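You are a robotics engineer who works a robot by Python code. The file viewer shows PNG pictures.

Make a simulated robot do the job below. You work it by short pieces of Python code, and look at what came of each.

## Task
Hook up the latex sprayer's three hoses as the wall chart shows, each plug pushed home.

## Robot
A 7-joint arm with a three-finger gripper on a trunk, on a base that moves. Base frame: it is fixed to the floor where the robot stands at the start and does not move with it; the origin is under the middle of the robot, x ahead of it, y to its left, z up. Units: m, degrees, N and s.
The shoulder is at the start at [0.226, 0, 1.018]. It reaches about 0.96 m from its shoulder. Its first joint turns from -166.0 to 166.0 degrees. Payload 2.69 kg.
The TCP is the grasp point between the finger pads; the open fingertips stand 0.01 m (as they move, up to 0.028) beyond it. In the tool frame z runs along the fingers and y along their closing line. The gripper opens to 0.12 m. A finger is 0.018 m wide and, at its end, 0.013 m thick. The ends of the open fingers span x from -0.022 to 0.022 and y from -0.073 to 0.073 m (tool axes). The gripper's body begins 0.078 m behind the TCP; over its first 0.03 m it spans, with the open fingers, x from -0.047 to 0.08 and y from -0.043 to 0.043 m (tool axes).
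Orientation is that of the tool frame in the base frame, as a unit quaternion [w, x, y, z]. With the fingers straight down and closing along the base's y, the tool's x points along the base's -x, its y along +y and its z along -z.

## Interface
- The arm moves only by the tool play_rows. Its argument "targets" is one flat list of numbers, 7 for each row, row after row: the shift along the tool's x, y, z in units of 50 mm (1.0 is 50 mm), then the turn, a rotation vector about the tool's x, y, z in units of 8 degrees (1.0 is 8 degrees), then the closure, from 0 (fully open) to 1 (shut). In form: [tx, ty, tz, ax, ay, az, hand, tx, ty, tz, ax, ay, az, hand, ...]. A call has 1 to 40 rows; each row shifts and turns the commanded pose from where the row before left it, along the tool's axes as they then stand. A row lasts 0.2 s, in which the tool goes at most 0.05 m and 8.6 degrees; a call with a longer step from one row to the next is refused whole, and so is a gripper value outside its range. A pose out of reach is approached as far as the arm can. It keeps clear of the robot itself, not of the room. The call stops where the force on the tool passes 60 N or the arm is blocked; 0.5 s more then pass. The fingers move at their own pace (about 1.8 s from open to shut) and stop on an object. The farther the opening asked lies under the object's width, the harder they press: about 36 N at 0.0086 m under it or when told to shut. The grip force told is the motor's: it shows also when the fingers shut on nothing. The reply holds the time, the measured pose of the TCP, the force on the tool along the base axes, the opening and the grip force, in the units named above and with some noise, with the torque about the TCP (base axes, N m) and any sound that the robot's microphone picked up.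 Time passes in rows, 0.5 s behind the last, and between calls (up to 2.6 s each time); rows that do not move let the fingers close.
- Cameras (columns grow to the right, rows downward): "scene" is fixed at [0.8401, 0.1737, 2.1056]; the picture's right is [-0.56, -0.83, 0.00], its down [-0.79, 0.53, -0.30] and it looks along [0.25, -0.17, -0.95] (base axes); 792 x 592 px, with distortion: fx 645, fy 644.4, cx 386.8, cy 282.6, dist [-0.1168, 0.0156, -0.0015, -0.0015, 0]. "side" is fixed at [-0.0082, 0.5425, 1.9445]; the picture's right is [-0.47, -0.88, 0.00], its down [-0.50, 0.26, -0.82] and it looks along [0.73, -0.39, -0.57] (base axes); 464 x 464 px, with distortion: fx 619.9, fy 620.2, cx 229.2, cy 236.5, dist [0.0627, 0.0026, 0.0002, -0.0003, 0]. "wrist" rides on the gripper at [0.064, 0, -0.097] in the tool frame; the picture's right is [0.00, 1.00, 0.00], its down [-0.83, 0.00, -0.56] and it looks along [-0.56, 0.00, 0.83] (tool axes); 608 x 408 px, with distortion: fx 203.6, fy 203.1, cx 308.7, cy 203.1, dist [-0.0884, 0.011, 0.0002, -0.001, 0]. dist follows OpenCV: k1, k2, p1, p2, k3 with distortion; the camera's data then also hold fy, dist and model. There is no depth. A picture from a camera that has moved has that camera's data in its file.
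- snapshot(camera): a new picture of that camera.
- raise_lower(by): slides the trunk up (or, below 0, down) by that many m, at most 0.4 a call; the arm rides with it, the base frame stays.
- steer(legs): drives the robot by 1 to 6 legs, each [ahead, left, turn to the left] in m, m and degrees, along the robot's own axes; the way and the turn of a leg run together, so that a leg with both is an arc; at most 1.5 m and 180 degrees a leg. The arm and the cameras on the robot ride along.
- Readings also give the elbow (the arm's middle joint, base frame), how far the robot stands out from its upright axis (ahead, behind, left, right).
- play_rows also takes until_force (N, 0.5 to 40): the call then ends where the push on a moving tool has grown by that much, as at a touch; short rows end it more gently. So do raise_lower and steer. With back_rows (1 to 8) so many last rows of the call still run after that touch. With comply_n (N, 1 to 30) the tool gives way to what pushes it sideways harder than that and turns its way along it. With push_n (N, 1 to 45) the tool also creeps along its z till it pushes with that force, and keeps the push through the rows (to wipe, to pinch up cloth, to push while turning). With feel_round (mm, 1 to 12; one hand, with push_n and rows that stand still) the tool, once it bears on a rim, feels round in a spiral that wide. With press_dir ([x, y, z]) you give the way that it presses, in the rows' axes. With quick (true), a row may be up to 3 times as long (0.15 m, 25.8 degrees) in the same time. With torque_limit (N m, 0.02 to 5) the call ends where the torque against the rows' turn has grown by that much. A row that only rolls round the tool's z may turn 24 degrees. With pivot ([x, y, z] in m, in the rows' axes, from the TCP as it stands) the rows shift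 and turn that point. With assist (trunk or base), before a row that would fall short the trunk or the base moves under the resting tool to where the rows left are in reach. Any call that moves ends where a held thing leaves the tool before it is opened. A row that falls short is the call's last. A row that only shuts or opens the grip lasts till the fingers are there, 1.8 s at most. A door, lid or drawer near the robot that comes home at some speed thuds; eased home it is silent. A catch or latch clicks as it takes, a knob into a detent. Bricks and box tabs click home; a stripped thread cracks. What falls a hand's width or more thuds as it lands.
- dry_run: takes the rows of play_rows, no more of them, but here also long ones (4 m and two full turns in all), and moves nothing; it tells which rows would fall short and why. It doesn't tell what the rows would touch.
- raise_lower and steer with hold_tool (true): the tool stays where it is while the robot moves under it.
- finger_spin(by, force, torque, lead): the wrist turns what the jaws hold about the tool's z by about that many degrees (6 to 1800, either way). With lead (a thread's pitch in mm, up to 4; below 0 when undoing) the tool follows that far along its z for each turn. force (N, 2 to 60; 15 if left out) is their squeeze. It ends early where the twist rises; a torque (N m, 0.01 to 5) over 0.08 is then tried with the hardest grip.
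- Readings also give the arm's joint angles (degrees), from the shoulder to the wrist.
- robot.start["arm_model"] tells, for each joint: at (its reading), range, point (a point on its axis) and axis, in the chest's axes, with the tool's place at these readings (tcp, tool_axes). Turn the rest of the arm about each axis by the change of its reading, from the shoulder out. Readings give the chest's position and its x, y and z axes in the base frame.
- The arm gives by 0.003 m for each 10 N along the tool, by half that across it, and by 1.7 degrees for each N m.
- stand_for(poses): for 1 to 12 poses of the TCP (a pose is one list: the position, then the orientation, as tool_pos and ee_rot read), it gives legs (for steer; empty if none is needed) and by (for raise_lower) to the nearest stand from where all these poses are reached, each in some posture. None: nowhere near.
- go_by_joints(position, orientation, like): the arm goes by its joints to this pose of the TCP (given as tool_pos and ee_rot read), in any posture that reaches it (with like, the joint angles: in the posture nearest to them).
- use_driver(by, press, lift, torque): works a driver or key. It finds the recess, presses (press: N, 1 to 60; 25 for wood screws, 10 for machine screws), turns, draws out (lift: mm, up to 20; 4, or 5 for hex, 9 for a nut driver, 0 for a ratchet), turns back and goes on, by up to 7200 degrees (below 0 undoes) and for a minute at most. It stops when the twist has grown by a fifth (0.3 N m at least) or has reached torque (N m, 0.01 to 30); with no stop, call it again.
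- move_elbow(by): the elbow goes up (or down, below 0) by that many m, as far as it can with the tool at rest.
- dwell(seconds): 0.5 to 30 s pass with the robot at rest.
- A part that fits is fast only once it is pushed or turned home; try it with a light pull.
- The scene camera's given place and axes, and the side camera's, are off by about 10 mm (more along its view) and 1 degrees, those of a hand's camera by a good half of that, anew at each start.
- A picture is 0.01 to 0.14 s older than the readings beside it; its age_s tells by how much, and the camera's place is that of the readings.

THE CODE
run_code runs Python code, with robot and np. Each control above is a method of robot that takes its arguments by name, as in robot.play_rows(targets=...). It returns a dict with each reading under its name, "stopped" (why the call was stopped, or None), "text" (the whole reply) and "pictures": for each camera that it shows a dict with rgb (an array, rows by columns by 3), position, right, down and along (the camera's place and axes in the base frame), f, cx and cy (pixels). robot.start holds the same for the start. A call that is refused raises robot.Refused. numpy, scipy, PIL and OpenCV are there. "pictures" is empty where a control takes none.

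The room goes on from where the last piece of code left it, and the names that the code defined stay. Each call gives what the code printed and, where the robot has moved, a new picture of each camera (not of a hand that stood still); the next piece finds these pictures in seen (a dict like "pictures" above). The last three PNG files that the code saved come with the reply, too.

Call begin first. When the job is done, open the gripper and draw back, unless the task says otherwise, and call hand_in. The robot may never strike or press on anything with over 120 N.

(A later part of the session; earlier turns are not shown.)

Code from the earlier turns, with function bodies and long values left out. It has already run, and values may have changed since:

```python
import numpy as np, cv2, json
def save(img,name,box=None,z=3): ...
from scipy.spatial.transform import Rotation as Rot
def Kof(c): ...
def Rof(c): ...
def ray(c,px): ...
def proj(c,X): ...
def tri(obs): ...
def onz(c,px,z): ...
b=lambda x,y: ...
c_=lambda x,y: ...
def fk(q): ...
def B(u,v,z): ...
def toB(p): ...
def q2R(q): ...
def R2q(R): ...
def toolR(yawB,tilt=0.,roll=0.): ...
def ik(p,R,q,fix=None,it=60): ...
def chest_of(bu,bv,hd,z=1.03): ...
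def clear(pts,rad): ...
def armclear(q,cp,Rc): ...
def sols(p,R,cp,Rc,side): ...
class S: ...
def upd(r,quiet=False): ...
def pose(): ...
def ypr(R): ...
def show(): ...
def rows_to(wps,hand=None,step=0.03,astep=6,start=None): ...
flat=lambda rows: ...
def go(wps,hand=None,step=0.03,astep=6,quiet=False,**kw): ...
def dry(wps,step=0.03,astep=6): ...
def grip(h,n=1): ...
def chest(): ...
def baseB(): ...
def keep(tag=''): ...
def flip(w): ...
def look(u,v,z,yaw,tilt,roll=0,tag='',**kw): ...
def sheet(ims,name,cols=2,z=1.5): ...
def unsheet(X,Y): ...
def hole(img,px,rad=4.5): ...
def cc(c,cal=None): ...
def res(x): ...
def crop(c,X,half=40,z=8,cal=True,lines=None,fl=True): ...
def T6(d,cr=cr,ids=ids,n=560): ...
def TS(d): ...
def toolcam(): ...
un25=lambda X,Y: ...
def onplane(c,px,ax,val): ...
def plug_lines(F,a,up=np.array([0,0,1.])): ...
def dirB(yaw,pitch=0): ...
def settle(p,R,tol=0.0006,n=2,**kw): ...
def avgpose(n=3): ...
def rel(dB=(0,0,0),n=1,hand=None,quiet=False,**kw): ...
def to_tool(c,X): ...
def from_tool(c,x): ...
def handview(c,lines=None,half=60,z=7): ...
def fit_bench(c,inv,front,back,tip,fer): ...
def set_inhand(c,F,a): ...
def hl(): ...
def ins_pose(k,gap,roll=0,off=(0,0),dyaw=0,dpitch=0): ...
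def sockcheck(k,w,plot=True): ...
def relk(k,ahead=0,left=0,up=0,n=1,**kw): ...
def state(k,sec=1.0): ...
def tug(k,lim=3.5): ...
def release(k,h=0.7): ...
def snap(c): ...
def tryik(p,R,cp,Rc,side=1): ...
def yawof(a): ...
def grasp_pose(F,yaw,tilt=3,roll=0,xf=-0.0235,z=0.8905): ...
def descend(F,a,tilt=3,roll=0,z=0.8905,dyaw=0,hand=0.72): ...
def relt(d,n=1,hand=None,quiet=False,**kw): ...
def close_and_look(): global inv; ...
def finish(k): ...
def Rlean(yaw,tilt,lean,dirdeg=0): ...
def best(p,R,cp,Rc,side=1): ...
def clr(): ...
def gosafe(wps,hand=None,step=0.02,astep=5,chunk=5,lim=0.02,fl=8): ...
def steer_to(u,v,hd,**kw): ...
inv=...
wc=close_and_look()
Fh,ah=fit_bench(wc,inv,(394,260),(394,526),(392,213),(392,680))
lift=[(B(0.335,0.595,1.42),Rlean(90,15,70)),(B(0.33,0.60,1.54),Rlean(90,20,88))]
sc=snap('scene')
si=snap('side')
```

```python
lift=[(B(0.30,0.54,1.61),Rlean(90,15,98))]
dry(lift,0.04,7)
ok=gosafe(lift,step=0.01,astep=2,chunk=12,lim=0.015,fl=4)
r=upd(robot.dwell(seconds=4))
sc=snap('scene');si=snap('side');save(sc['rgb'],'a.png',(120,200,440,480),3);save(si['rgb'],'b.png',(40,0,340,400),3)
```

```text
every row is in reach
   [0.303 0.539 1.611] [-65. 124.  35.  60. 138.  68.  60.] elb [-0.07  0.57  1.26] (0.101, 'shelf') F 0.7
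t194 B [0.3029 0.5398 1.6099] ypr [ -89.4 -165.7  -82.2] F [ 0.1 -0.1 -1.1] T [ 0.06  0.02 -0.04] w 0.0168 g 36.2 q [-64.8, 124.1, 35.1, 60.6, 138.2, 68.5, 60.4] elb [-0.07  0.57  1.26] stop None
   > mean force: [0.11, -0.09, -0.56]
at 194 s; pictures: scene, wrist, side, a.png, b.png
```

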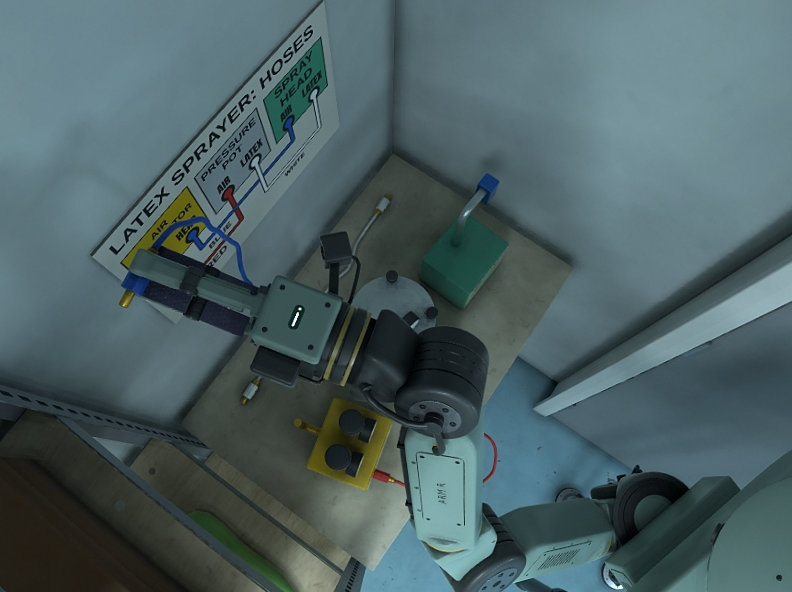

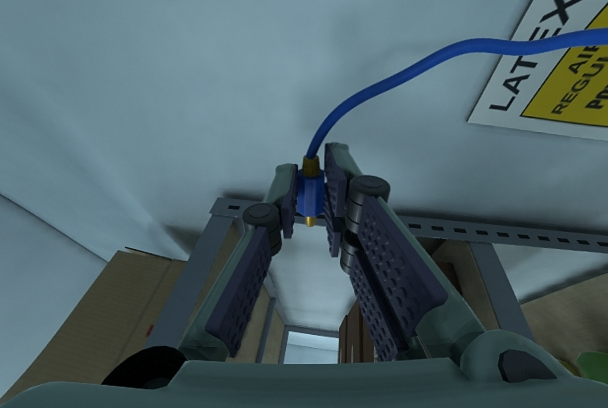

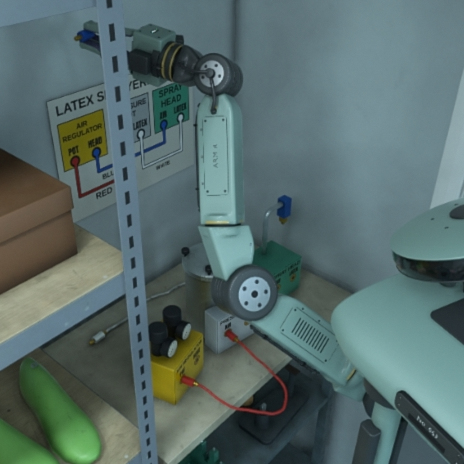

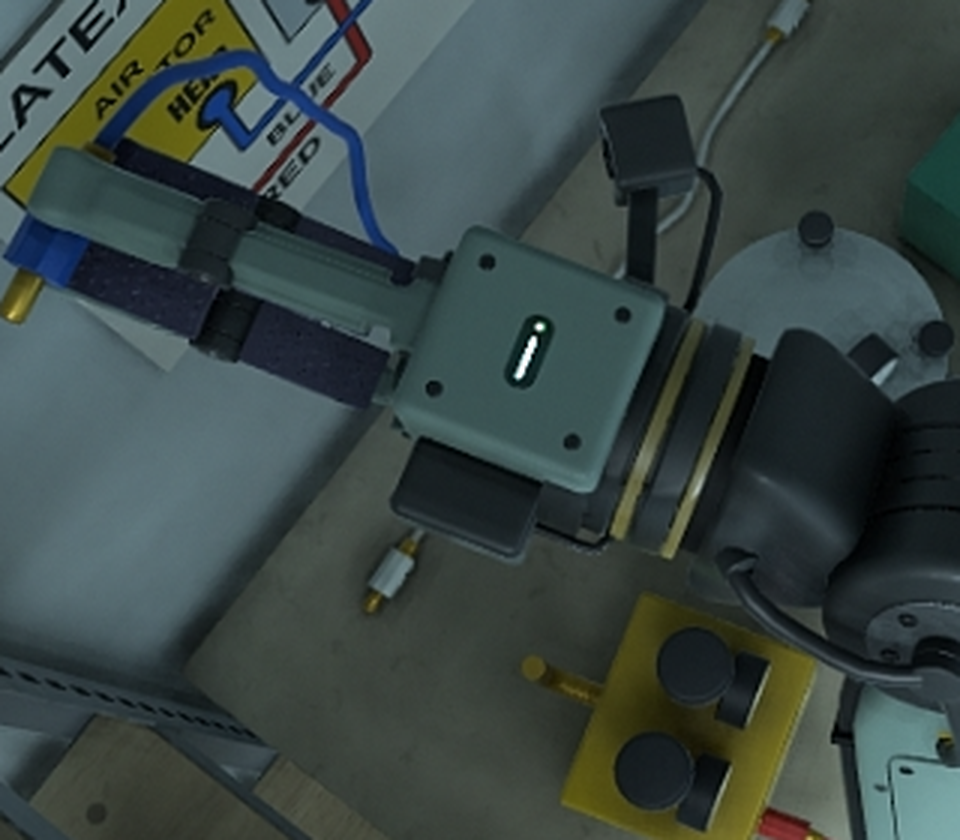

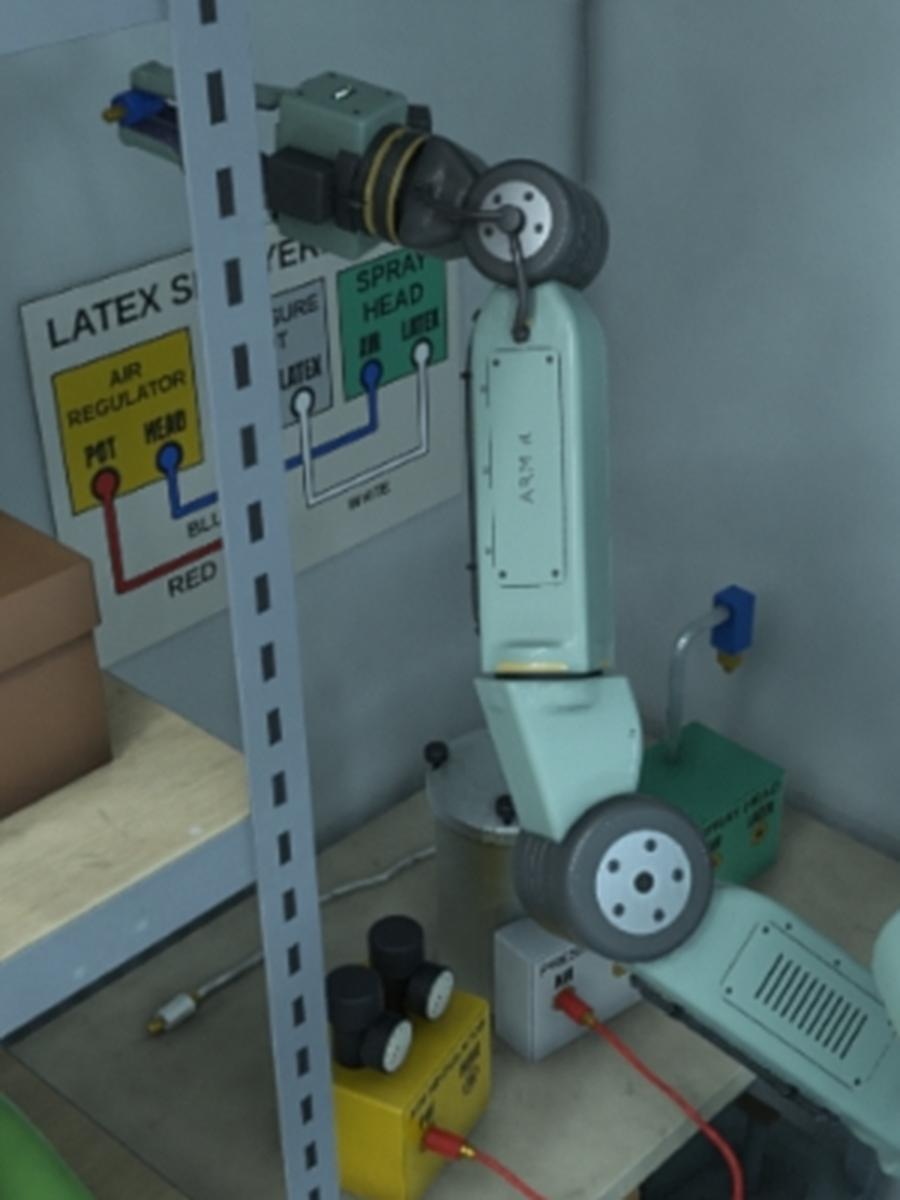

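```python
(bu,bv),h=baseB()
steer_to(bu-0.08,bv,h)
r=upd(robot.dwell(seconds=3))
def pics(sb=(120,200,520,520),ib=(40,0,400,440)):
    global sc,si
    sc=snap('scene');si=snap('side');save(sc['rgb'],'a.png',sb,3);save(si['rgb'],'b.png',ib,3)
    global ua,ub
    ua=lambda X,Y:(sb[0]+(X+0.5)/3-0.5,sb[1]+(Y+0.5)/3-0.5);ub=lambda X,Y:(ib[0]+(X+0.5)/3-0.5,ib[1]+(Y+0.5)/3-0.5)
pics()
```

```text
t195 B [0.2245 0.5399 1.6104] ypr [ -90.3 -165.   -82.2] F [ 0.5 -0.9  0. ] T [-0.02  0.02 -0.04] w 0.0168 g 36.1 q [-64.8, 124.1, 35.1, 60.6, 138.2, 68.5, 60.4] elb [-0.15  0.57  1.26] stop None
base (array([-0.5759,  0.4637]), -19.900000000000002) (0.142, 'shelf')
t198 B [0.2248 0.54   1.6099] ypr [ -89.4 -165.7  -82.2] F [ 0.6  0.1 -0.4] T [0.03 0.03 0.  ] w 0.0168 g 35.9 q [-64.8, 124.1, 35.1, 60.6, 138.2, 68.5, 60.4] elb [-0.15  0.57  1.26] stop None
   > mean force: [-0.04, -0.04, -0.47]
at 198 s; pictures: scene, wrist, side, a.png, b.png
```

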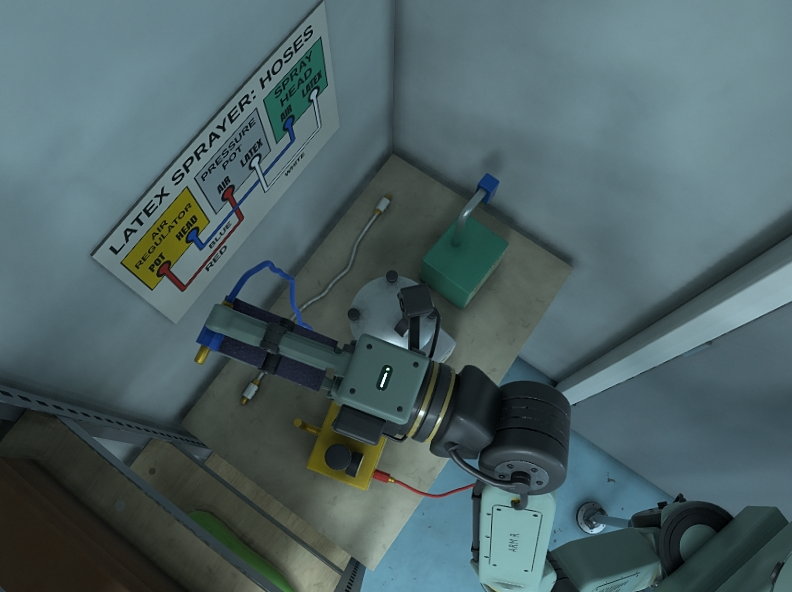

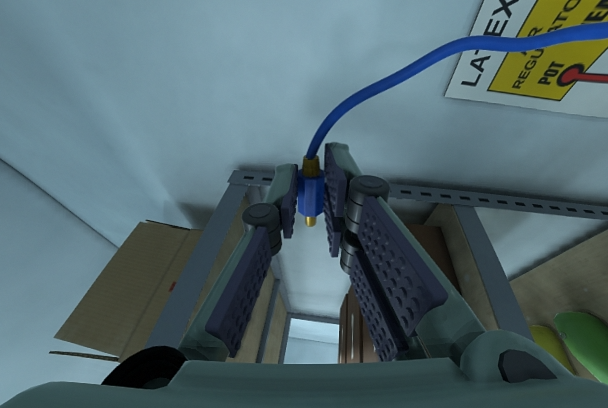

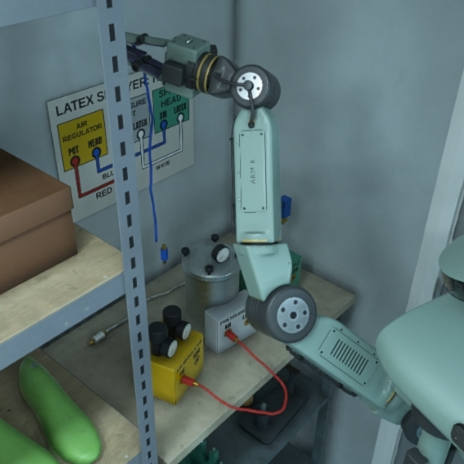

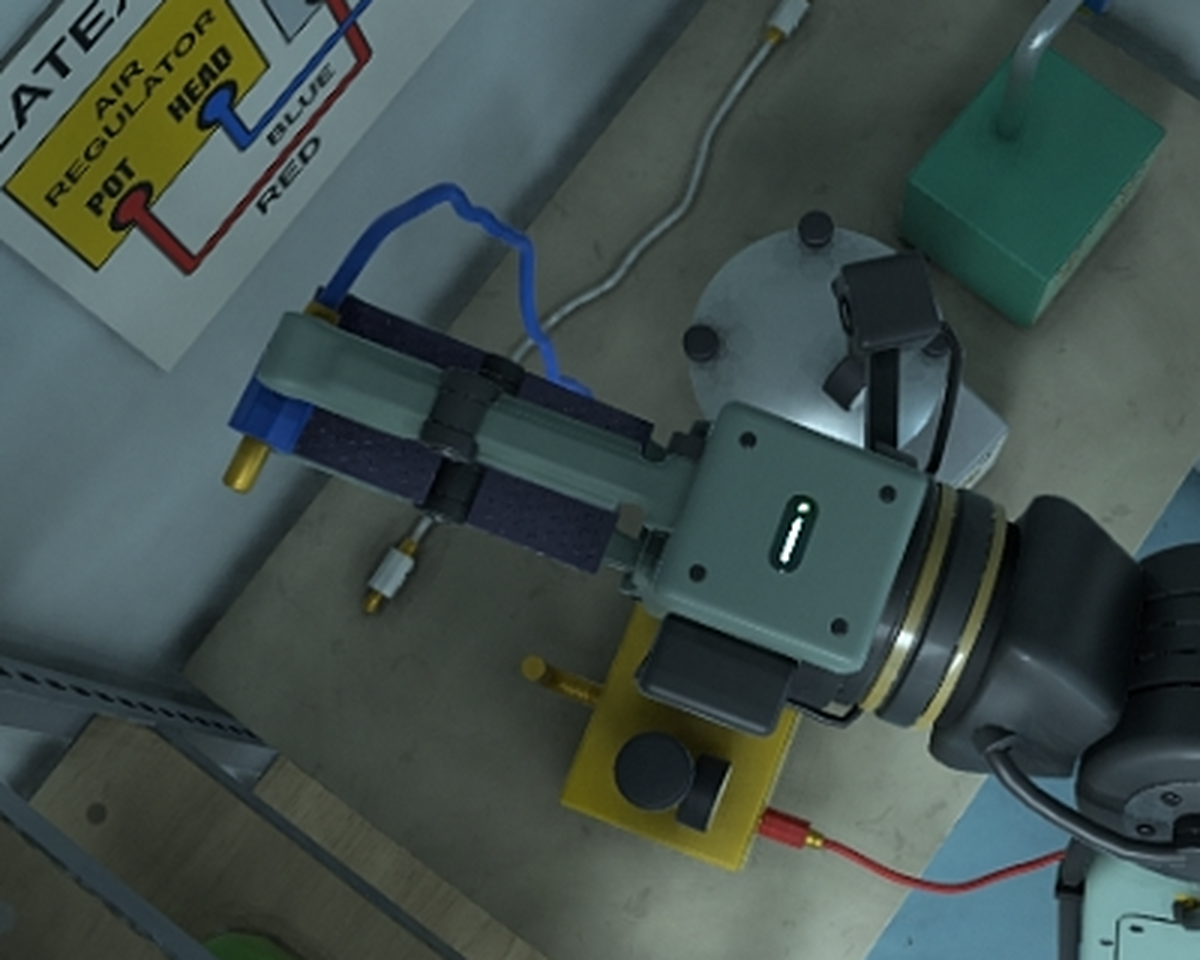

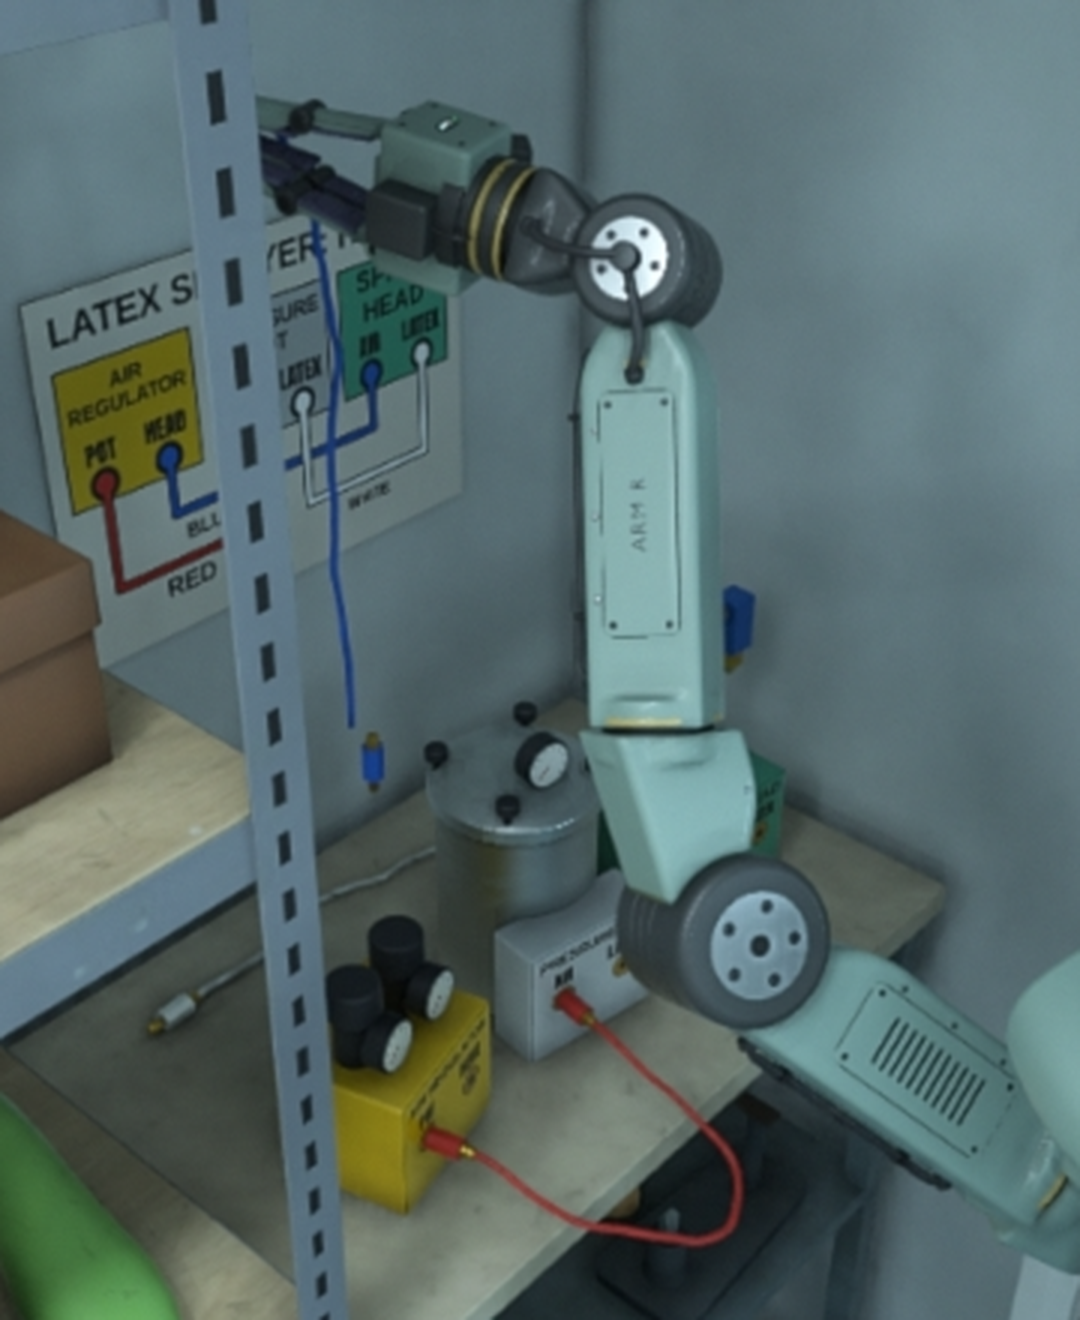

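```python
X,e=tri([(sc,ua(590,400)),(si,ub(372,765))]);print(toB(X),e)
r=upd(robot.dwell(seconds=4),True)
steer_to(-0.76,0.475,baseB()[1])
r=upd(robot.dwell(seconds=5))
pics((200,200,600,560),(80,0,440,440))
```

```text
[0.2973 0.4443 1.0895] [0.0026594301277419064, 0.0026594301277419203]
t207 B [0.0394 0.5521 1.6095] ypr [ -89.7 -165.3  -82.3] F [-1.1 -0.3 -0.7] T [0.04 0.05 0.02] w 0.0168 g 36.1 q [-64.8, 124.1, 35.1, 60.6, 138.2, 68.5, 60.4] elb [-0.33  0.59  1.26] stop None
base (array([-0.7596,  0.4788]), -19.900000000000002) (0.166, 'shelf')
t212 B [0.0394 0.5523 1.6091] ypr [ -89.7 -165.3  -82.3] F [-0.3 -1.  -0.5] T [0.02 0.03 0.  ] w 0.0168 g 35.6 q [-64.8, 124.1, 35.1, 60.6, 138.2, 68.5, 60.4] elb [-0.33  0.58  1.26] stop None
   > mean force: [-0.14, -0.09, -0.6]
at 212 s; pictures: scene, wrist, side, a.png, b.png
```

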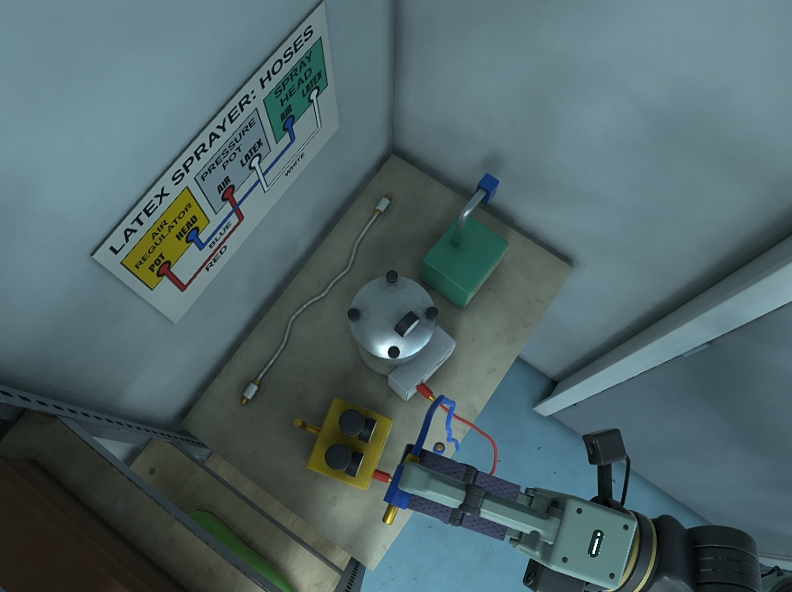

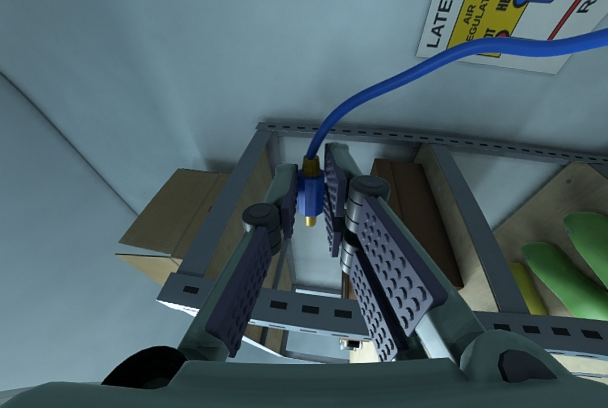

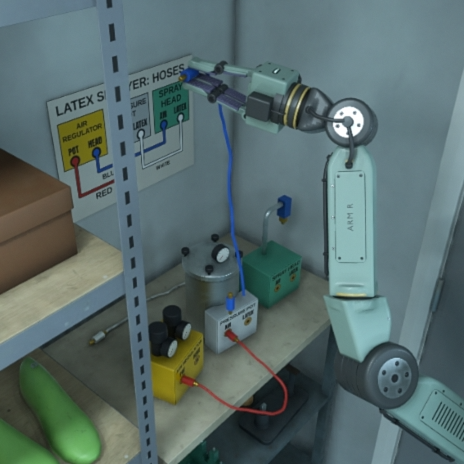

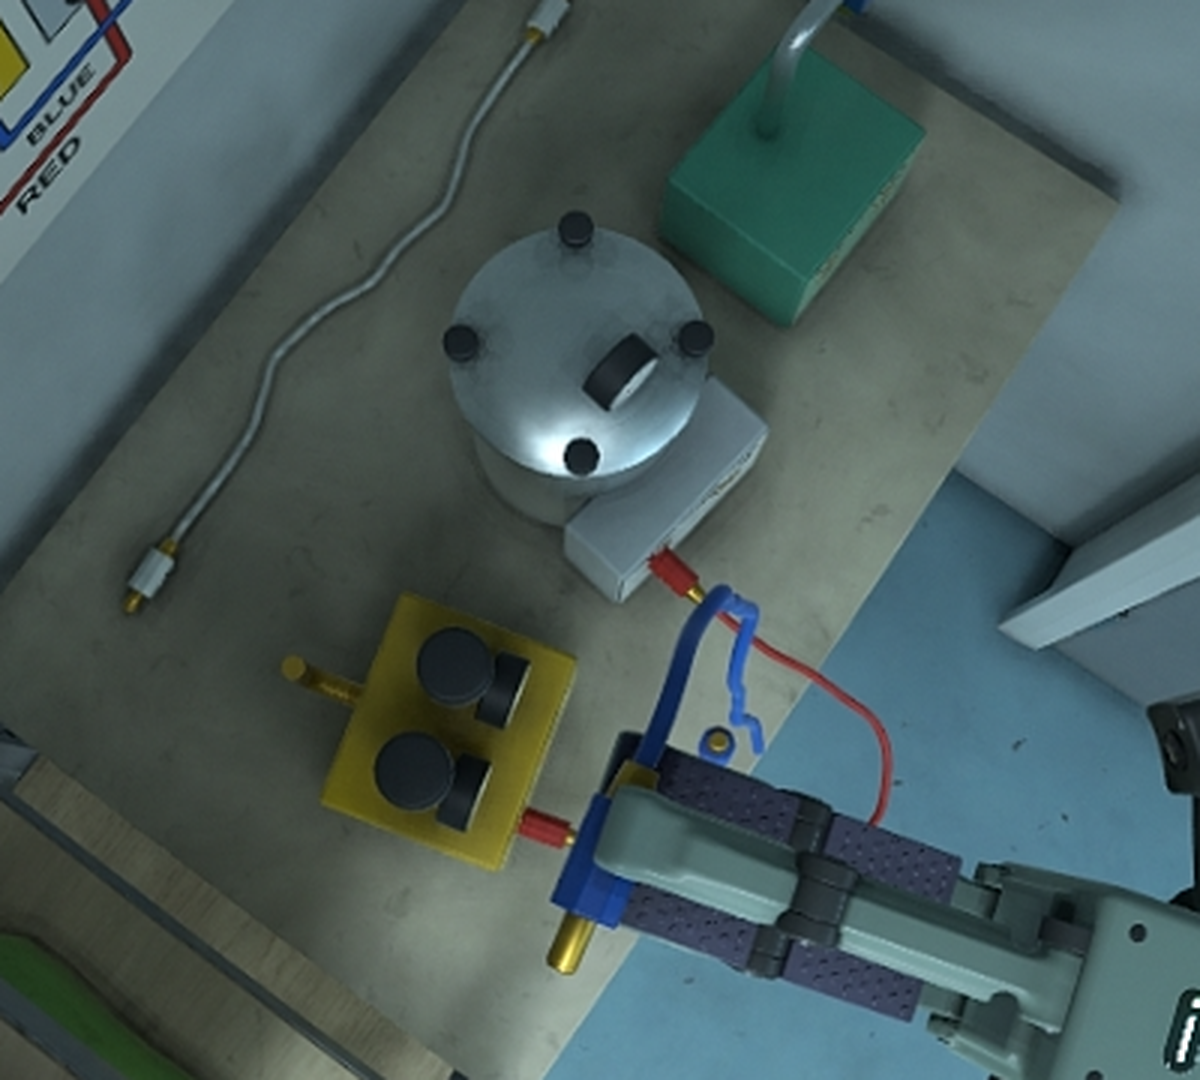

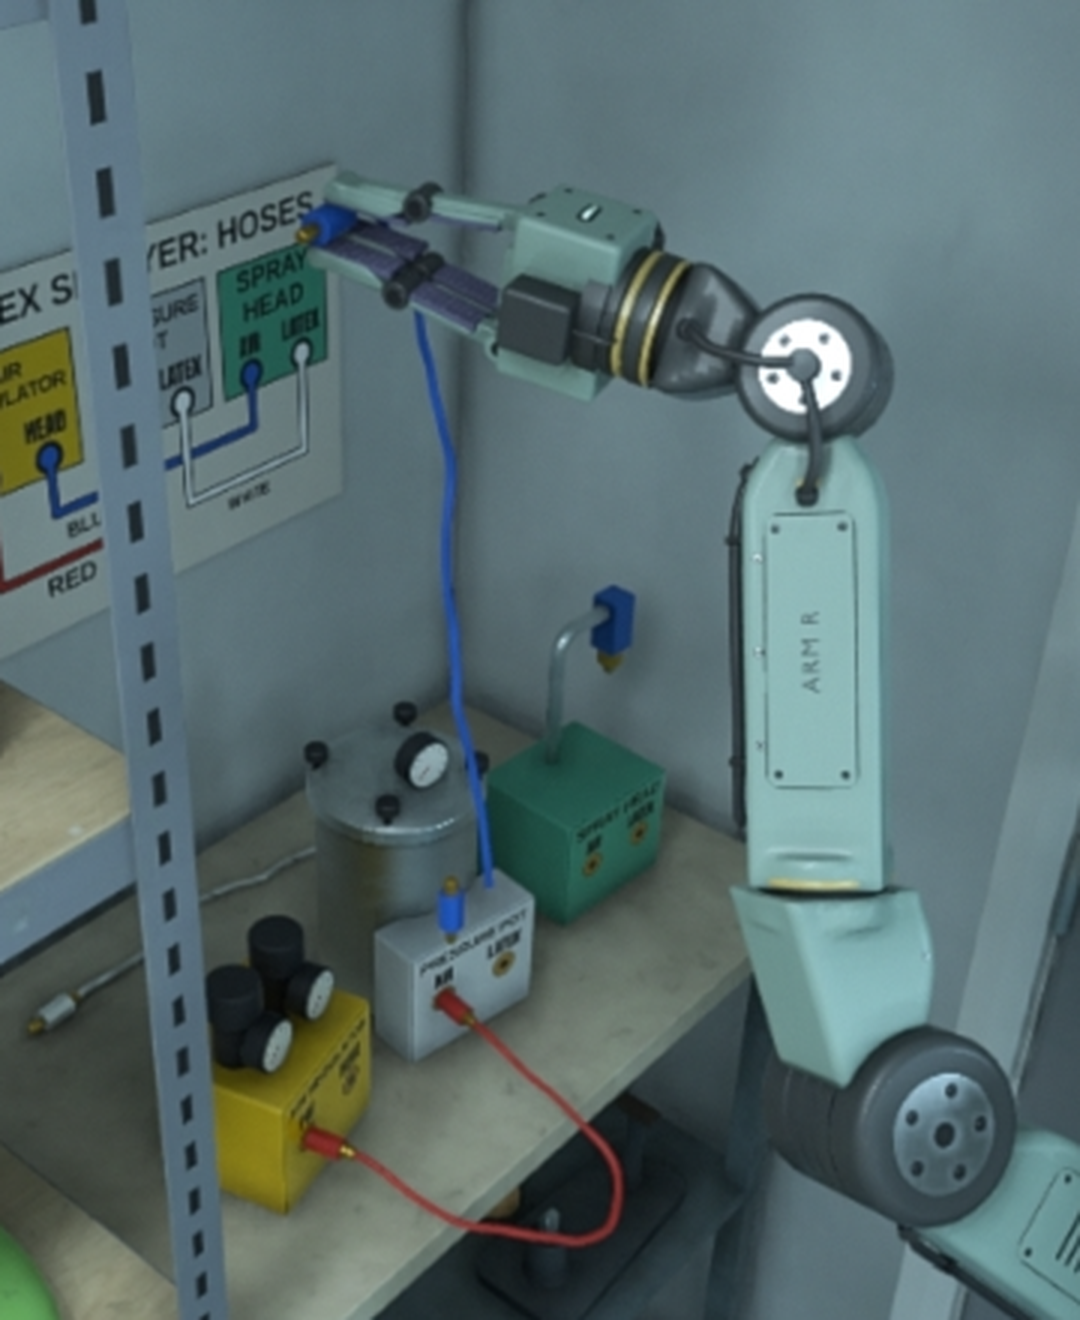

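```python
def Rz(d): return Rot.from_rotvec([0,0,np.radians(d)]).as_matrix()
def smooth(wps,n,hand=None,**kw):
    "eased path through the waypoints in n rows"
    from scipy.spatial.transform import Slerp
    p0,R0=pose();ps=np.array([p0]+[w[0] for w in wps]);Rs=Rot.from_matrix([R0]+[w[1] for w in wps])
    d=np.r_[0,np.cumsum(np.linalg.norm(np.diff(ps,axis=0),axis=1)+0.15*(Rs[:-1].inv()*Rs[1:]).magnitude())];d/=d[-1]
    t=np.linspace(0,1,n+1)[1:];sv=np.clip(t-np.sin(2*np.pi*t)/(2*np.pi),0,1)
    P_=np.array([np.interp(sv,d,ps[:,i]) for i in range(3)]).T;RR=Slerp(d,Rs)(sv).as_matrix()
    rows=rows_to(list(zip(P_,RR)),hand,0.05,8.5)
    dr=robot.dry_run(targets=flat(rows))
    if 'every row is in reach' not in dr['text']: print(dr['text']);return None
    r=upd(robot.play_rows(targets=flat(rows),**kw));print(clr());return r
smooth([(B(0.03,0.36,1.53),Rz(-18)@Rlean(90,15,85))],30)
r=upd(robot.dwell(seconds=20))
pics((300,200,700,560),(80,0,440,440))
```

```text
t221 B [0.0299 0.3595 1.5333] ypr [ 73.8  13.2 -85.2] F [ 0.3 -0.  -0.3] T [0.06 0.05 0.01] w 0.0168 g 36.2 q [-52.1, 120.4, 34.2, 73.5, 131.3, 83.4, 58.9] elb [-0.28  0.54  1.25] stop None
   > joints allow a turn about the tool's z of: [110.0, -250.0]
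(0.191, 'frame')
t241 B [0.0301 0.3597 1.5334] ypr [ 73.8  13.2 -85.2] F [ 0.3  0.3 -0.4] T [ 0.03 -0.04  0.  ] w 0.0168 g 35.8 q [-52.1, 120.4, 34.2, 73.4, 131.3, 83.4, 58.9] elb [-0.28  0.54  1.25] stop None
   > mean force: [0.03, -0.05, -0.66]
at 241 s; pictures: scene, wrist, side, a.png, b.png
```

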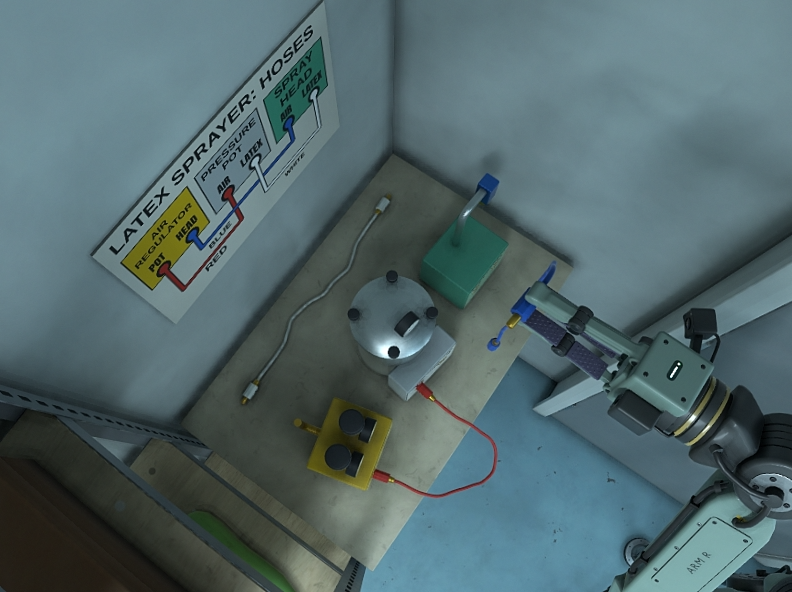

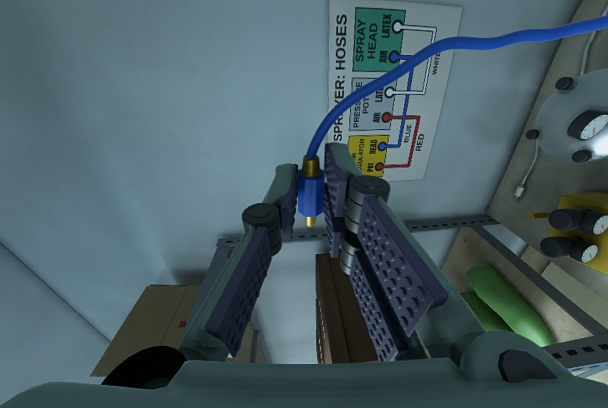

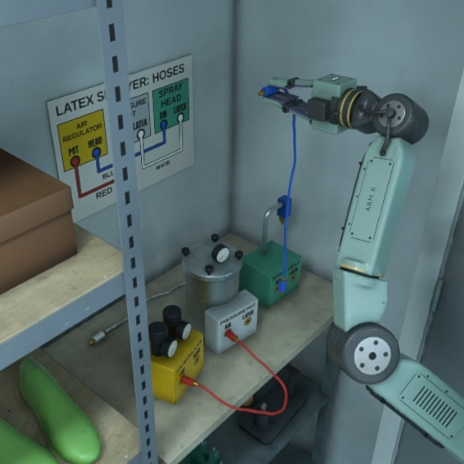

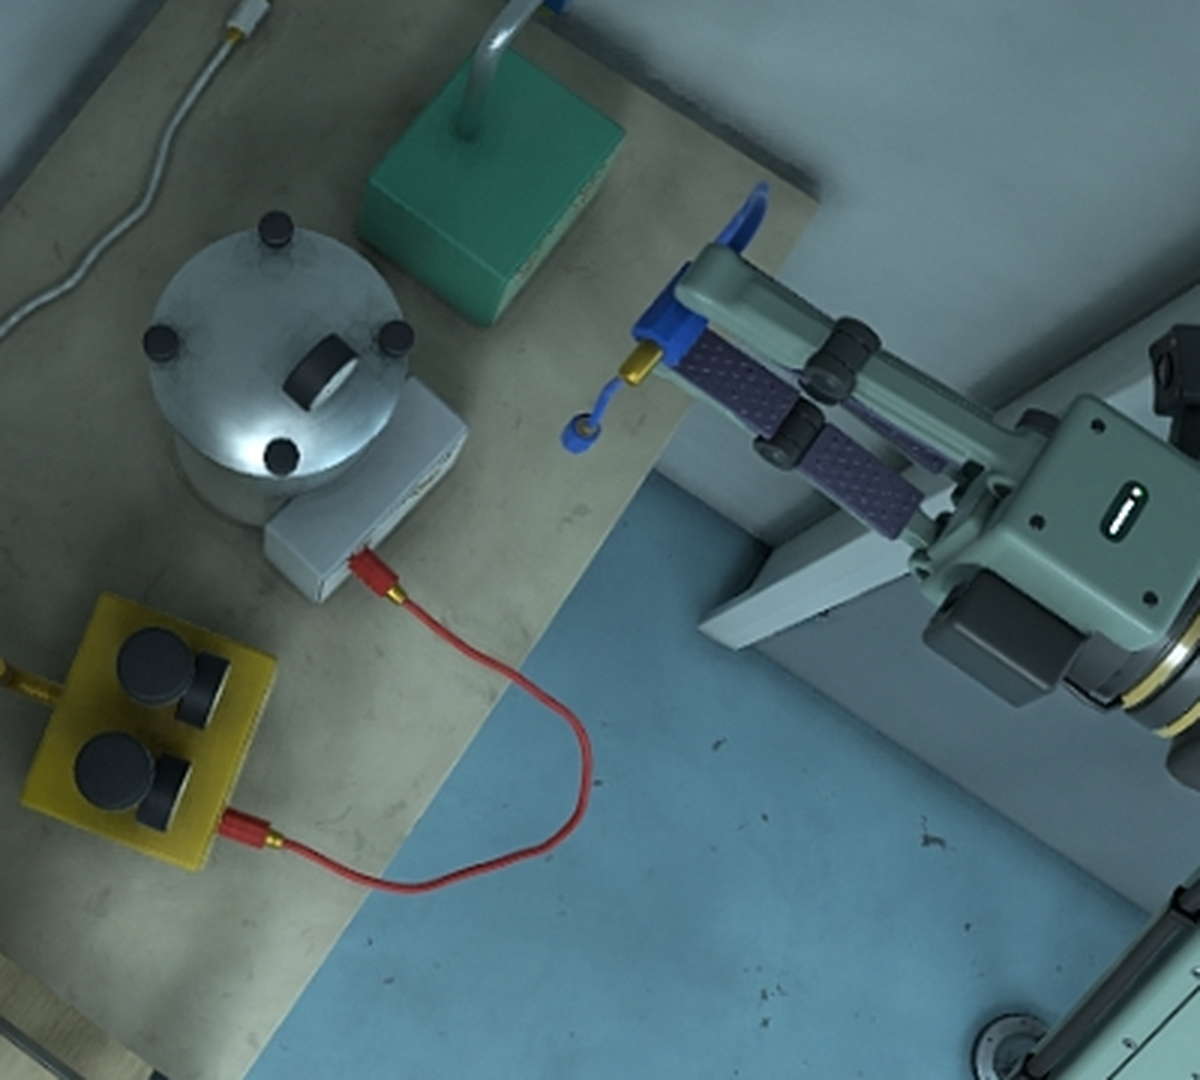

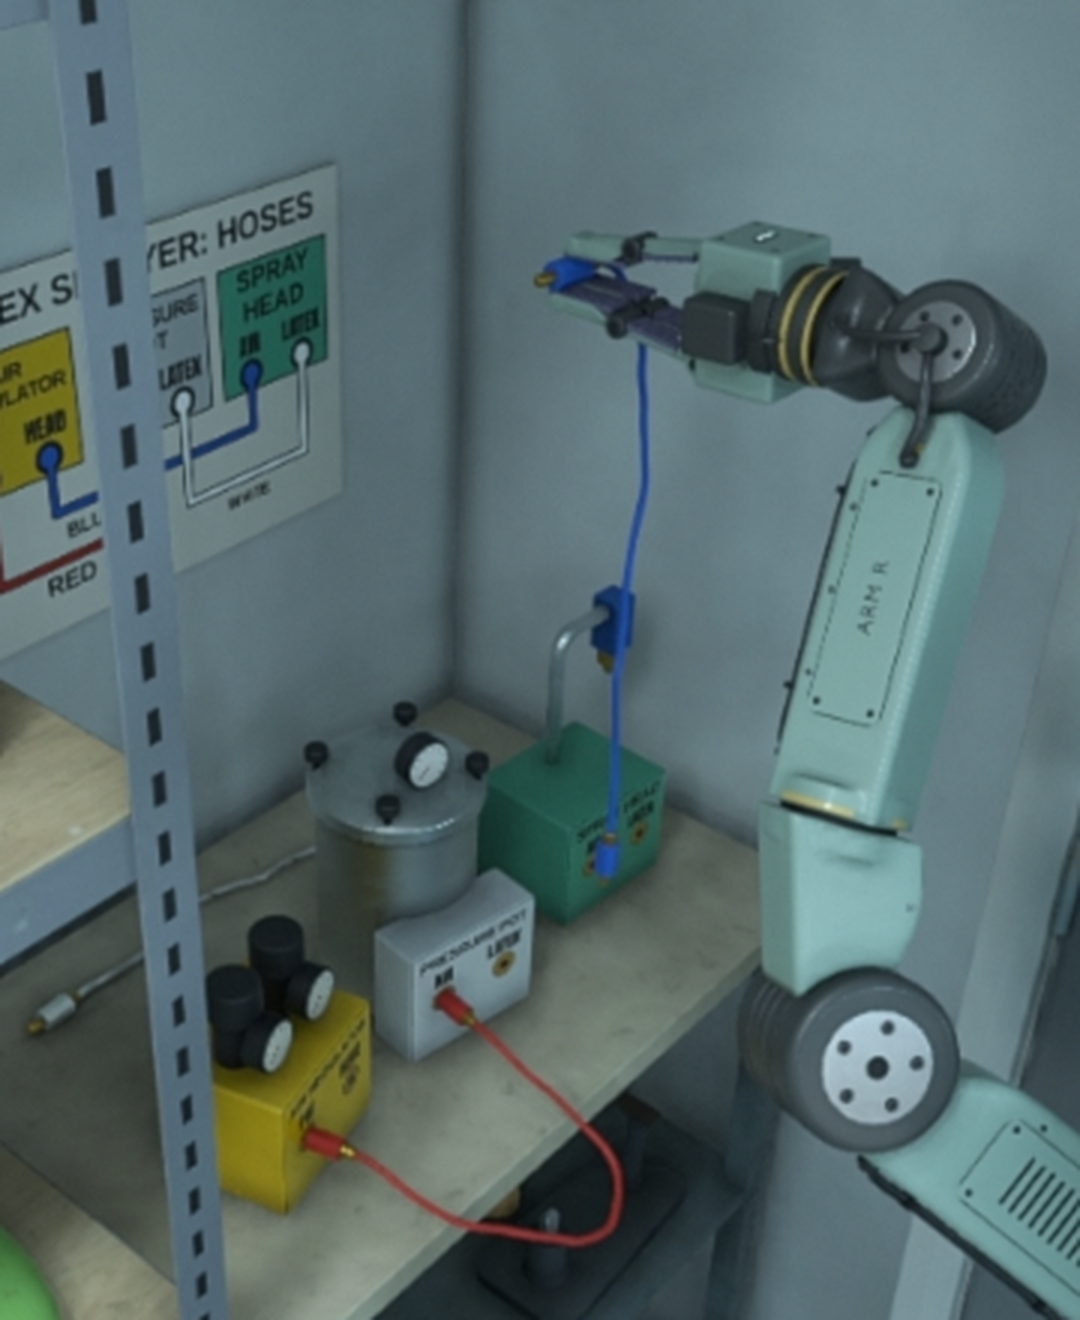

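```python
X,e=tri([(sc,ua(580,436)),(si,ub(607,860))]);print(toB(X),e,'rel TCP',toB(X)-toB(pose()[0]))
steer_to(-0.65,0.53,0,hold_tool=True)
```

```text
[0.057  0.286  1.0262] [0.0055916296304173215, 0.0055916296304176286] rel TCP [ 0.0269 -0.0737 -0.5072]
t248 B [0.0339 0.3611 1.5317] ypr [ 75.8  11.1 -85.1] F [ 0.1  0.7 -1.3] T [0.05 0.02 0.01] w 0.0168 g 36.0 q [-14.0, 123.7, 32.1, 84.0, 143.8, 105.4, 51.1] elb [-0.14  0.58  1.26] stop None
base (array([-0.6494,  0.5293]), 0.3999999999999986) (0.135, 'shelf')
at 248 s; pictures: scene, wrist, side
```

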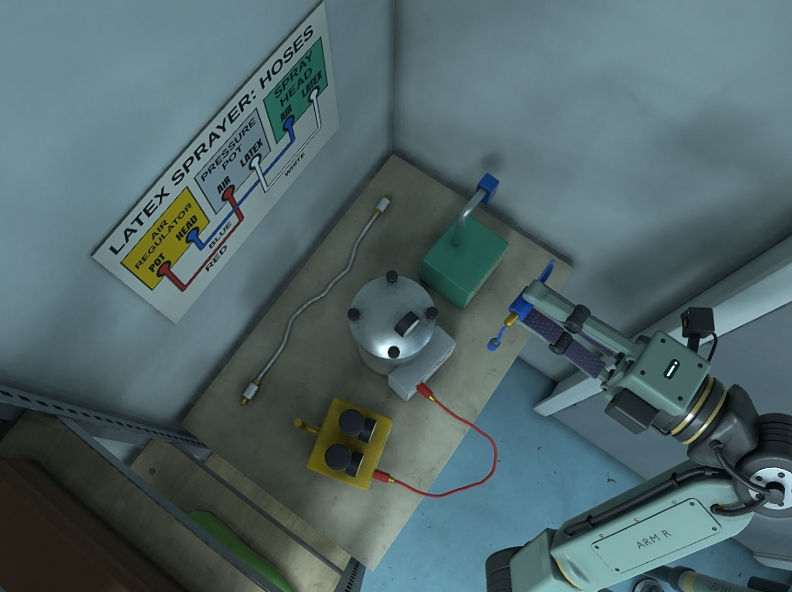

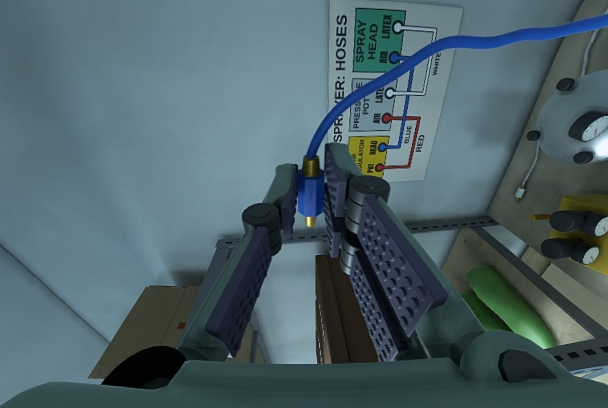

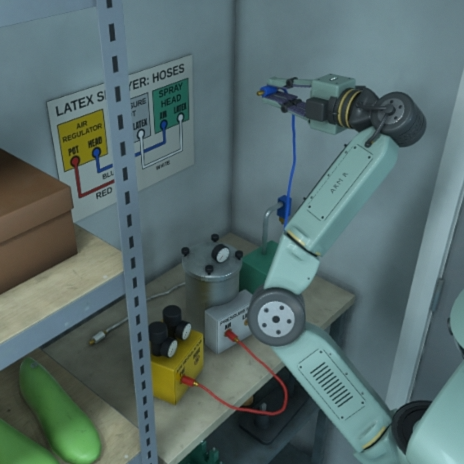

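```python
smooth([(B(0.06,0.24,1.50),Rz(-32)@Rlean(90,15,80)),(B(0.10,0.16,1.425),Rz(-40)@Rlean(90,15,72))],36)
r=upd(robot.dwell(seconds=10))
pics((380,180,700,460),(160,80,440,400))
```

```text
t256 B [0.1005 0.1586 1.4249] ypr [ 49.8  15.4 -72.2] F [0.7 0.1 0.1] T [0.05 0.   0.01] w 0.0168 g 36.0 q [4.5, 115.9, 44.0, 72.1, 136.3, 91.6, 55.9] elb [-0.11  0.48  1.22] stop None
   > joints allow a turn about the tool's z of: [120.0, -240.0]
(0.09, 'frame')
t266 B [0.1004 0.1586 1.425 ] ypr [ 49.8  15.4 -72.2] F [ 0.4 -0.1 -1.1] T [ 0.04 -0.01 -0.01] w 0.0168 g 35.8 q [4.5, 116.0, 44.0, 72.0, 136.2, 91.6, 55.9] elb [-0.11  0.48  1.22] stop None
   > mean force: [-0.06, 0.06, -0.68]
at 265 s; pictures: scene, wrist, side, a.png, b.png
```

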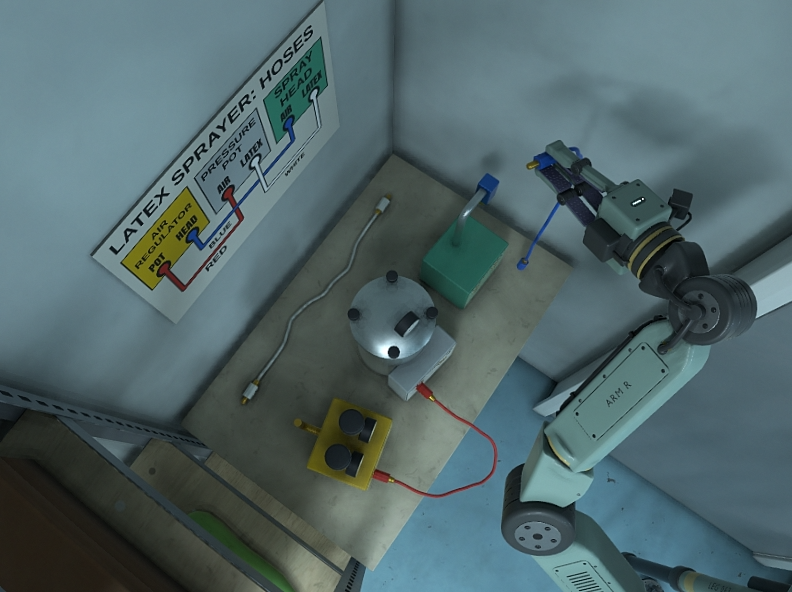

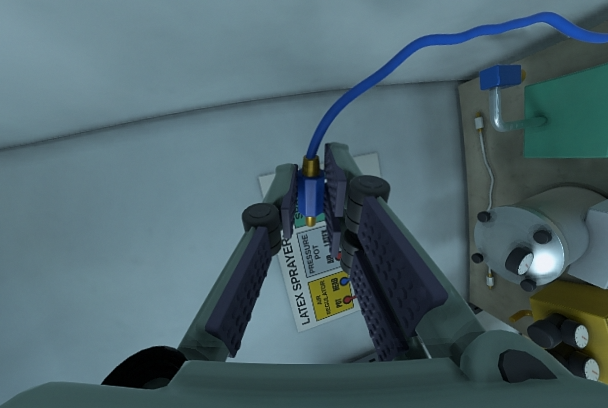

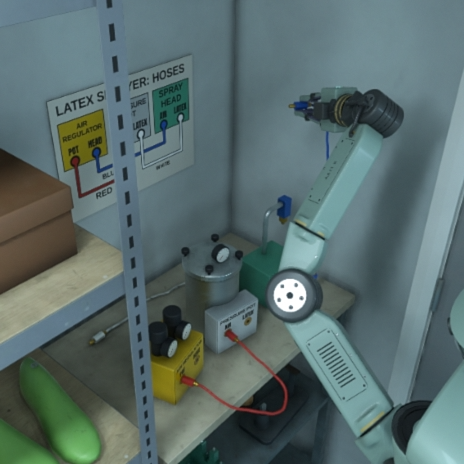

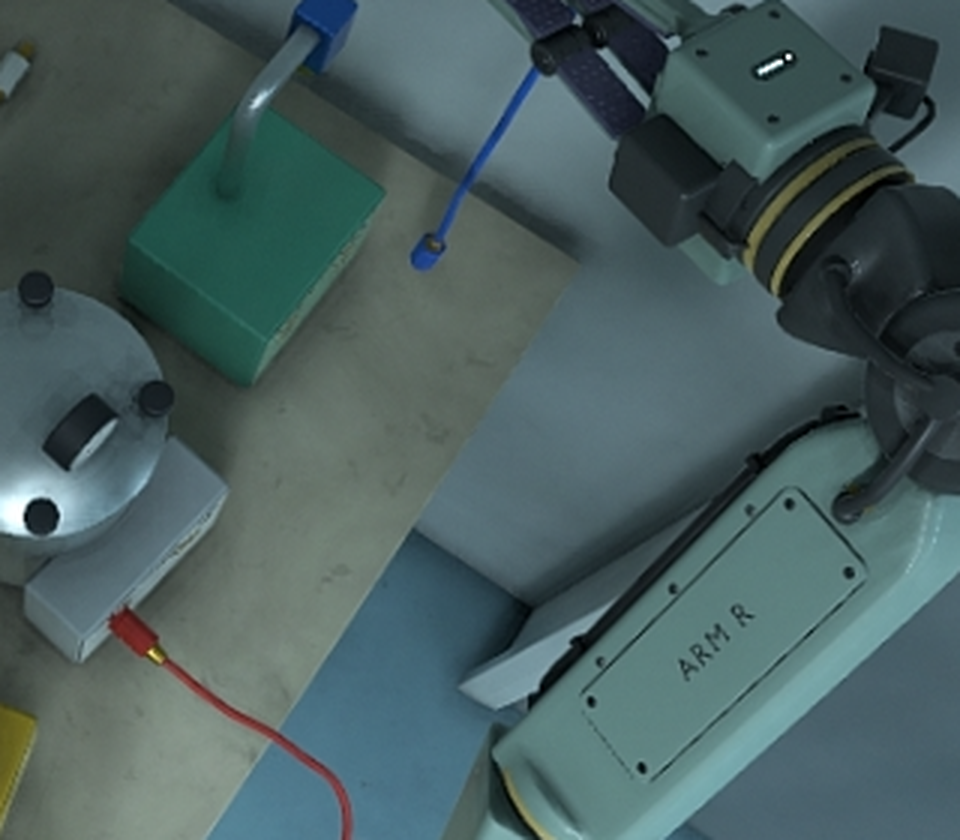

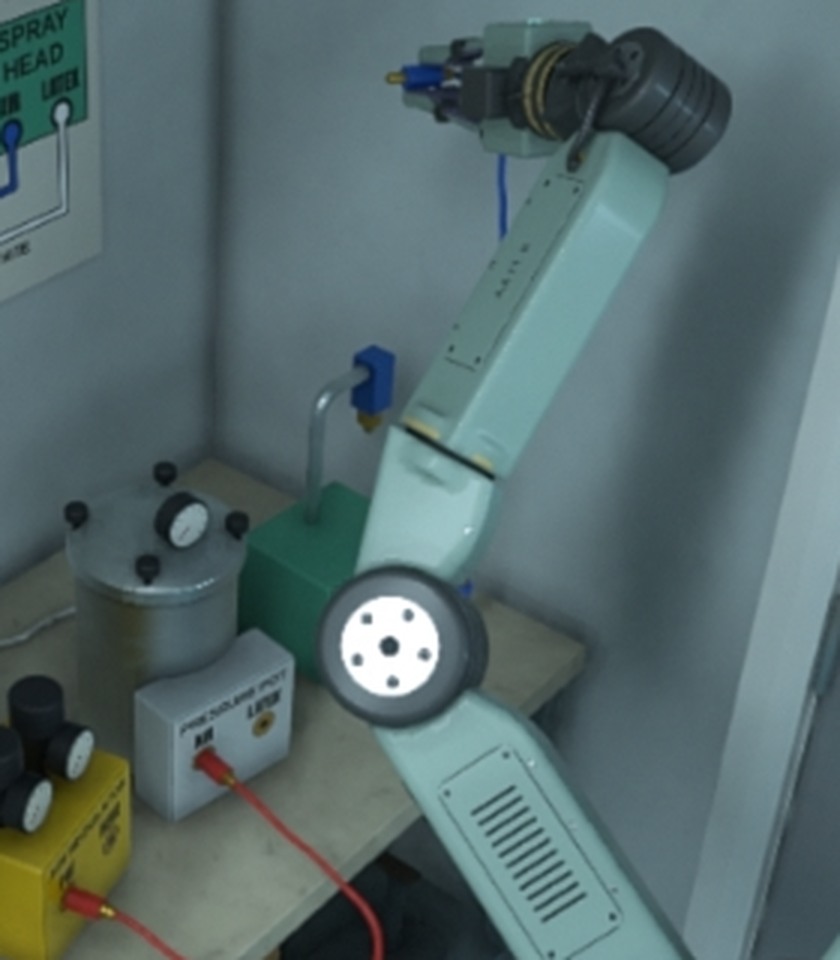

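```python
X,e=tri([(sc,ua(426,256)),(si,ub(463,588))]);print(toB(X),e)
smooth([(B(0.105,0.155,1.395),Rz(-40)@Rlean(90,15,68)),(B(0.085,0.22,1.355),Rz(-38)@Rlean(90,15,60)),(B(0.055,0.29,1.27),Rz(-36)@Rlean(90,15,45))],40)
r=upd(robot.dwell(seconds=1))
pics((380,180,700,460),(160,80,440,400))
```

```text
[0.0932 0.0899 0.9234] [0.004276096047066683, 0.0042760960470665564]
t274 B [0.0546 0.2911 1.2703] ypr [ 53.7  14.7 -44.8] F [ 0.3  0.2 -0.3] T [0.01 0.03 0.01] w 0.0168 g 36.2 q [-18.8, 112.2, 45.6, 94.8, 106.4, 109.1, 48.9] elb [-0.11  0.61  1.19] stop None
   > joints allow a turn about the tool's z of: [120.0, -220.0]
(0.089, 'shelf')
t274 B [0.0546 0.2911 1.2703] ypr [ 53.7  14.7 -44.8] F [ 0.8 -0.7 -0.2] T [0.02 0.02 0.03] w 0.0168 g 35.9 q [-18.8, 112.2, 45.6, 94.7, 106.4, 109.1, 48.9] elb [-0.11  0.61  1.2 ] stop None
   > mean force: [-0.26, -0.07, -0.46]
at 275 s; pictures: scene, wrist, side, a.png, b.png
```

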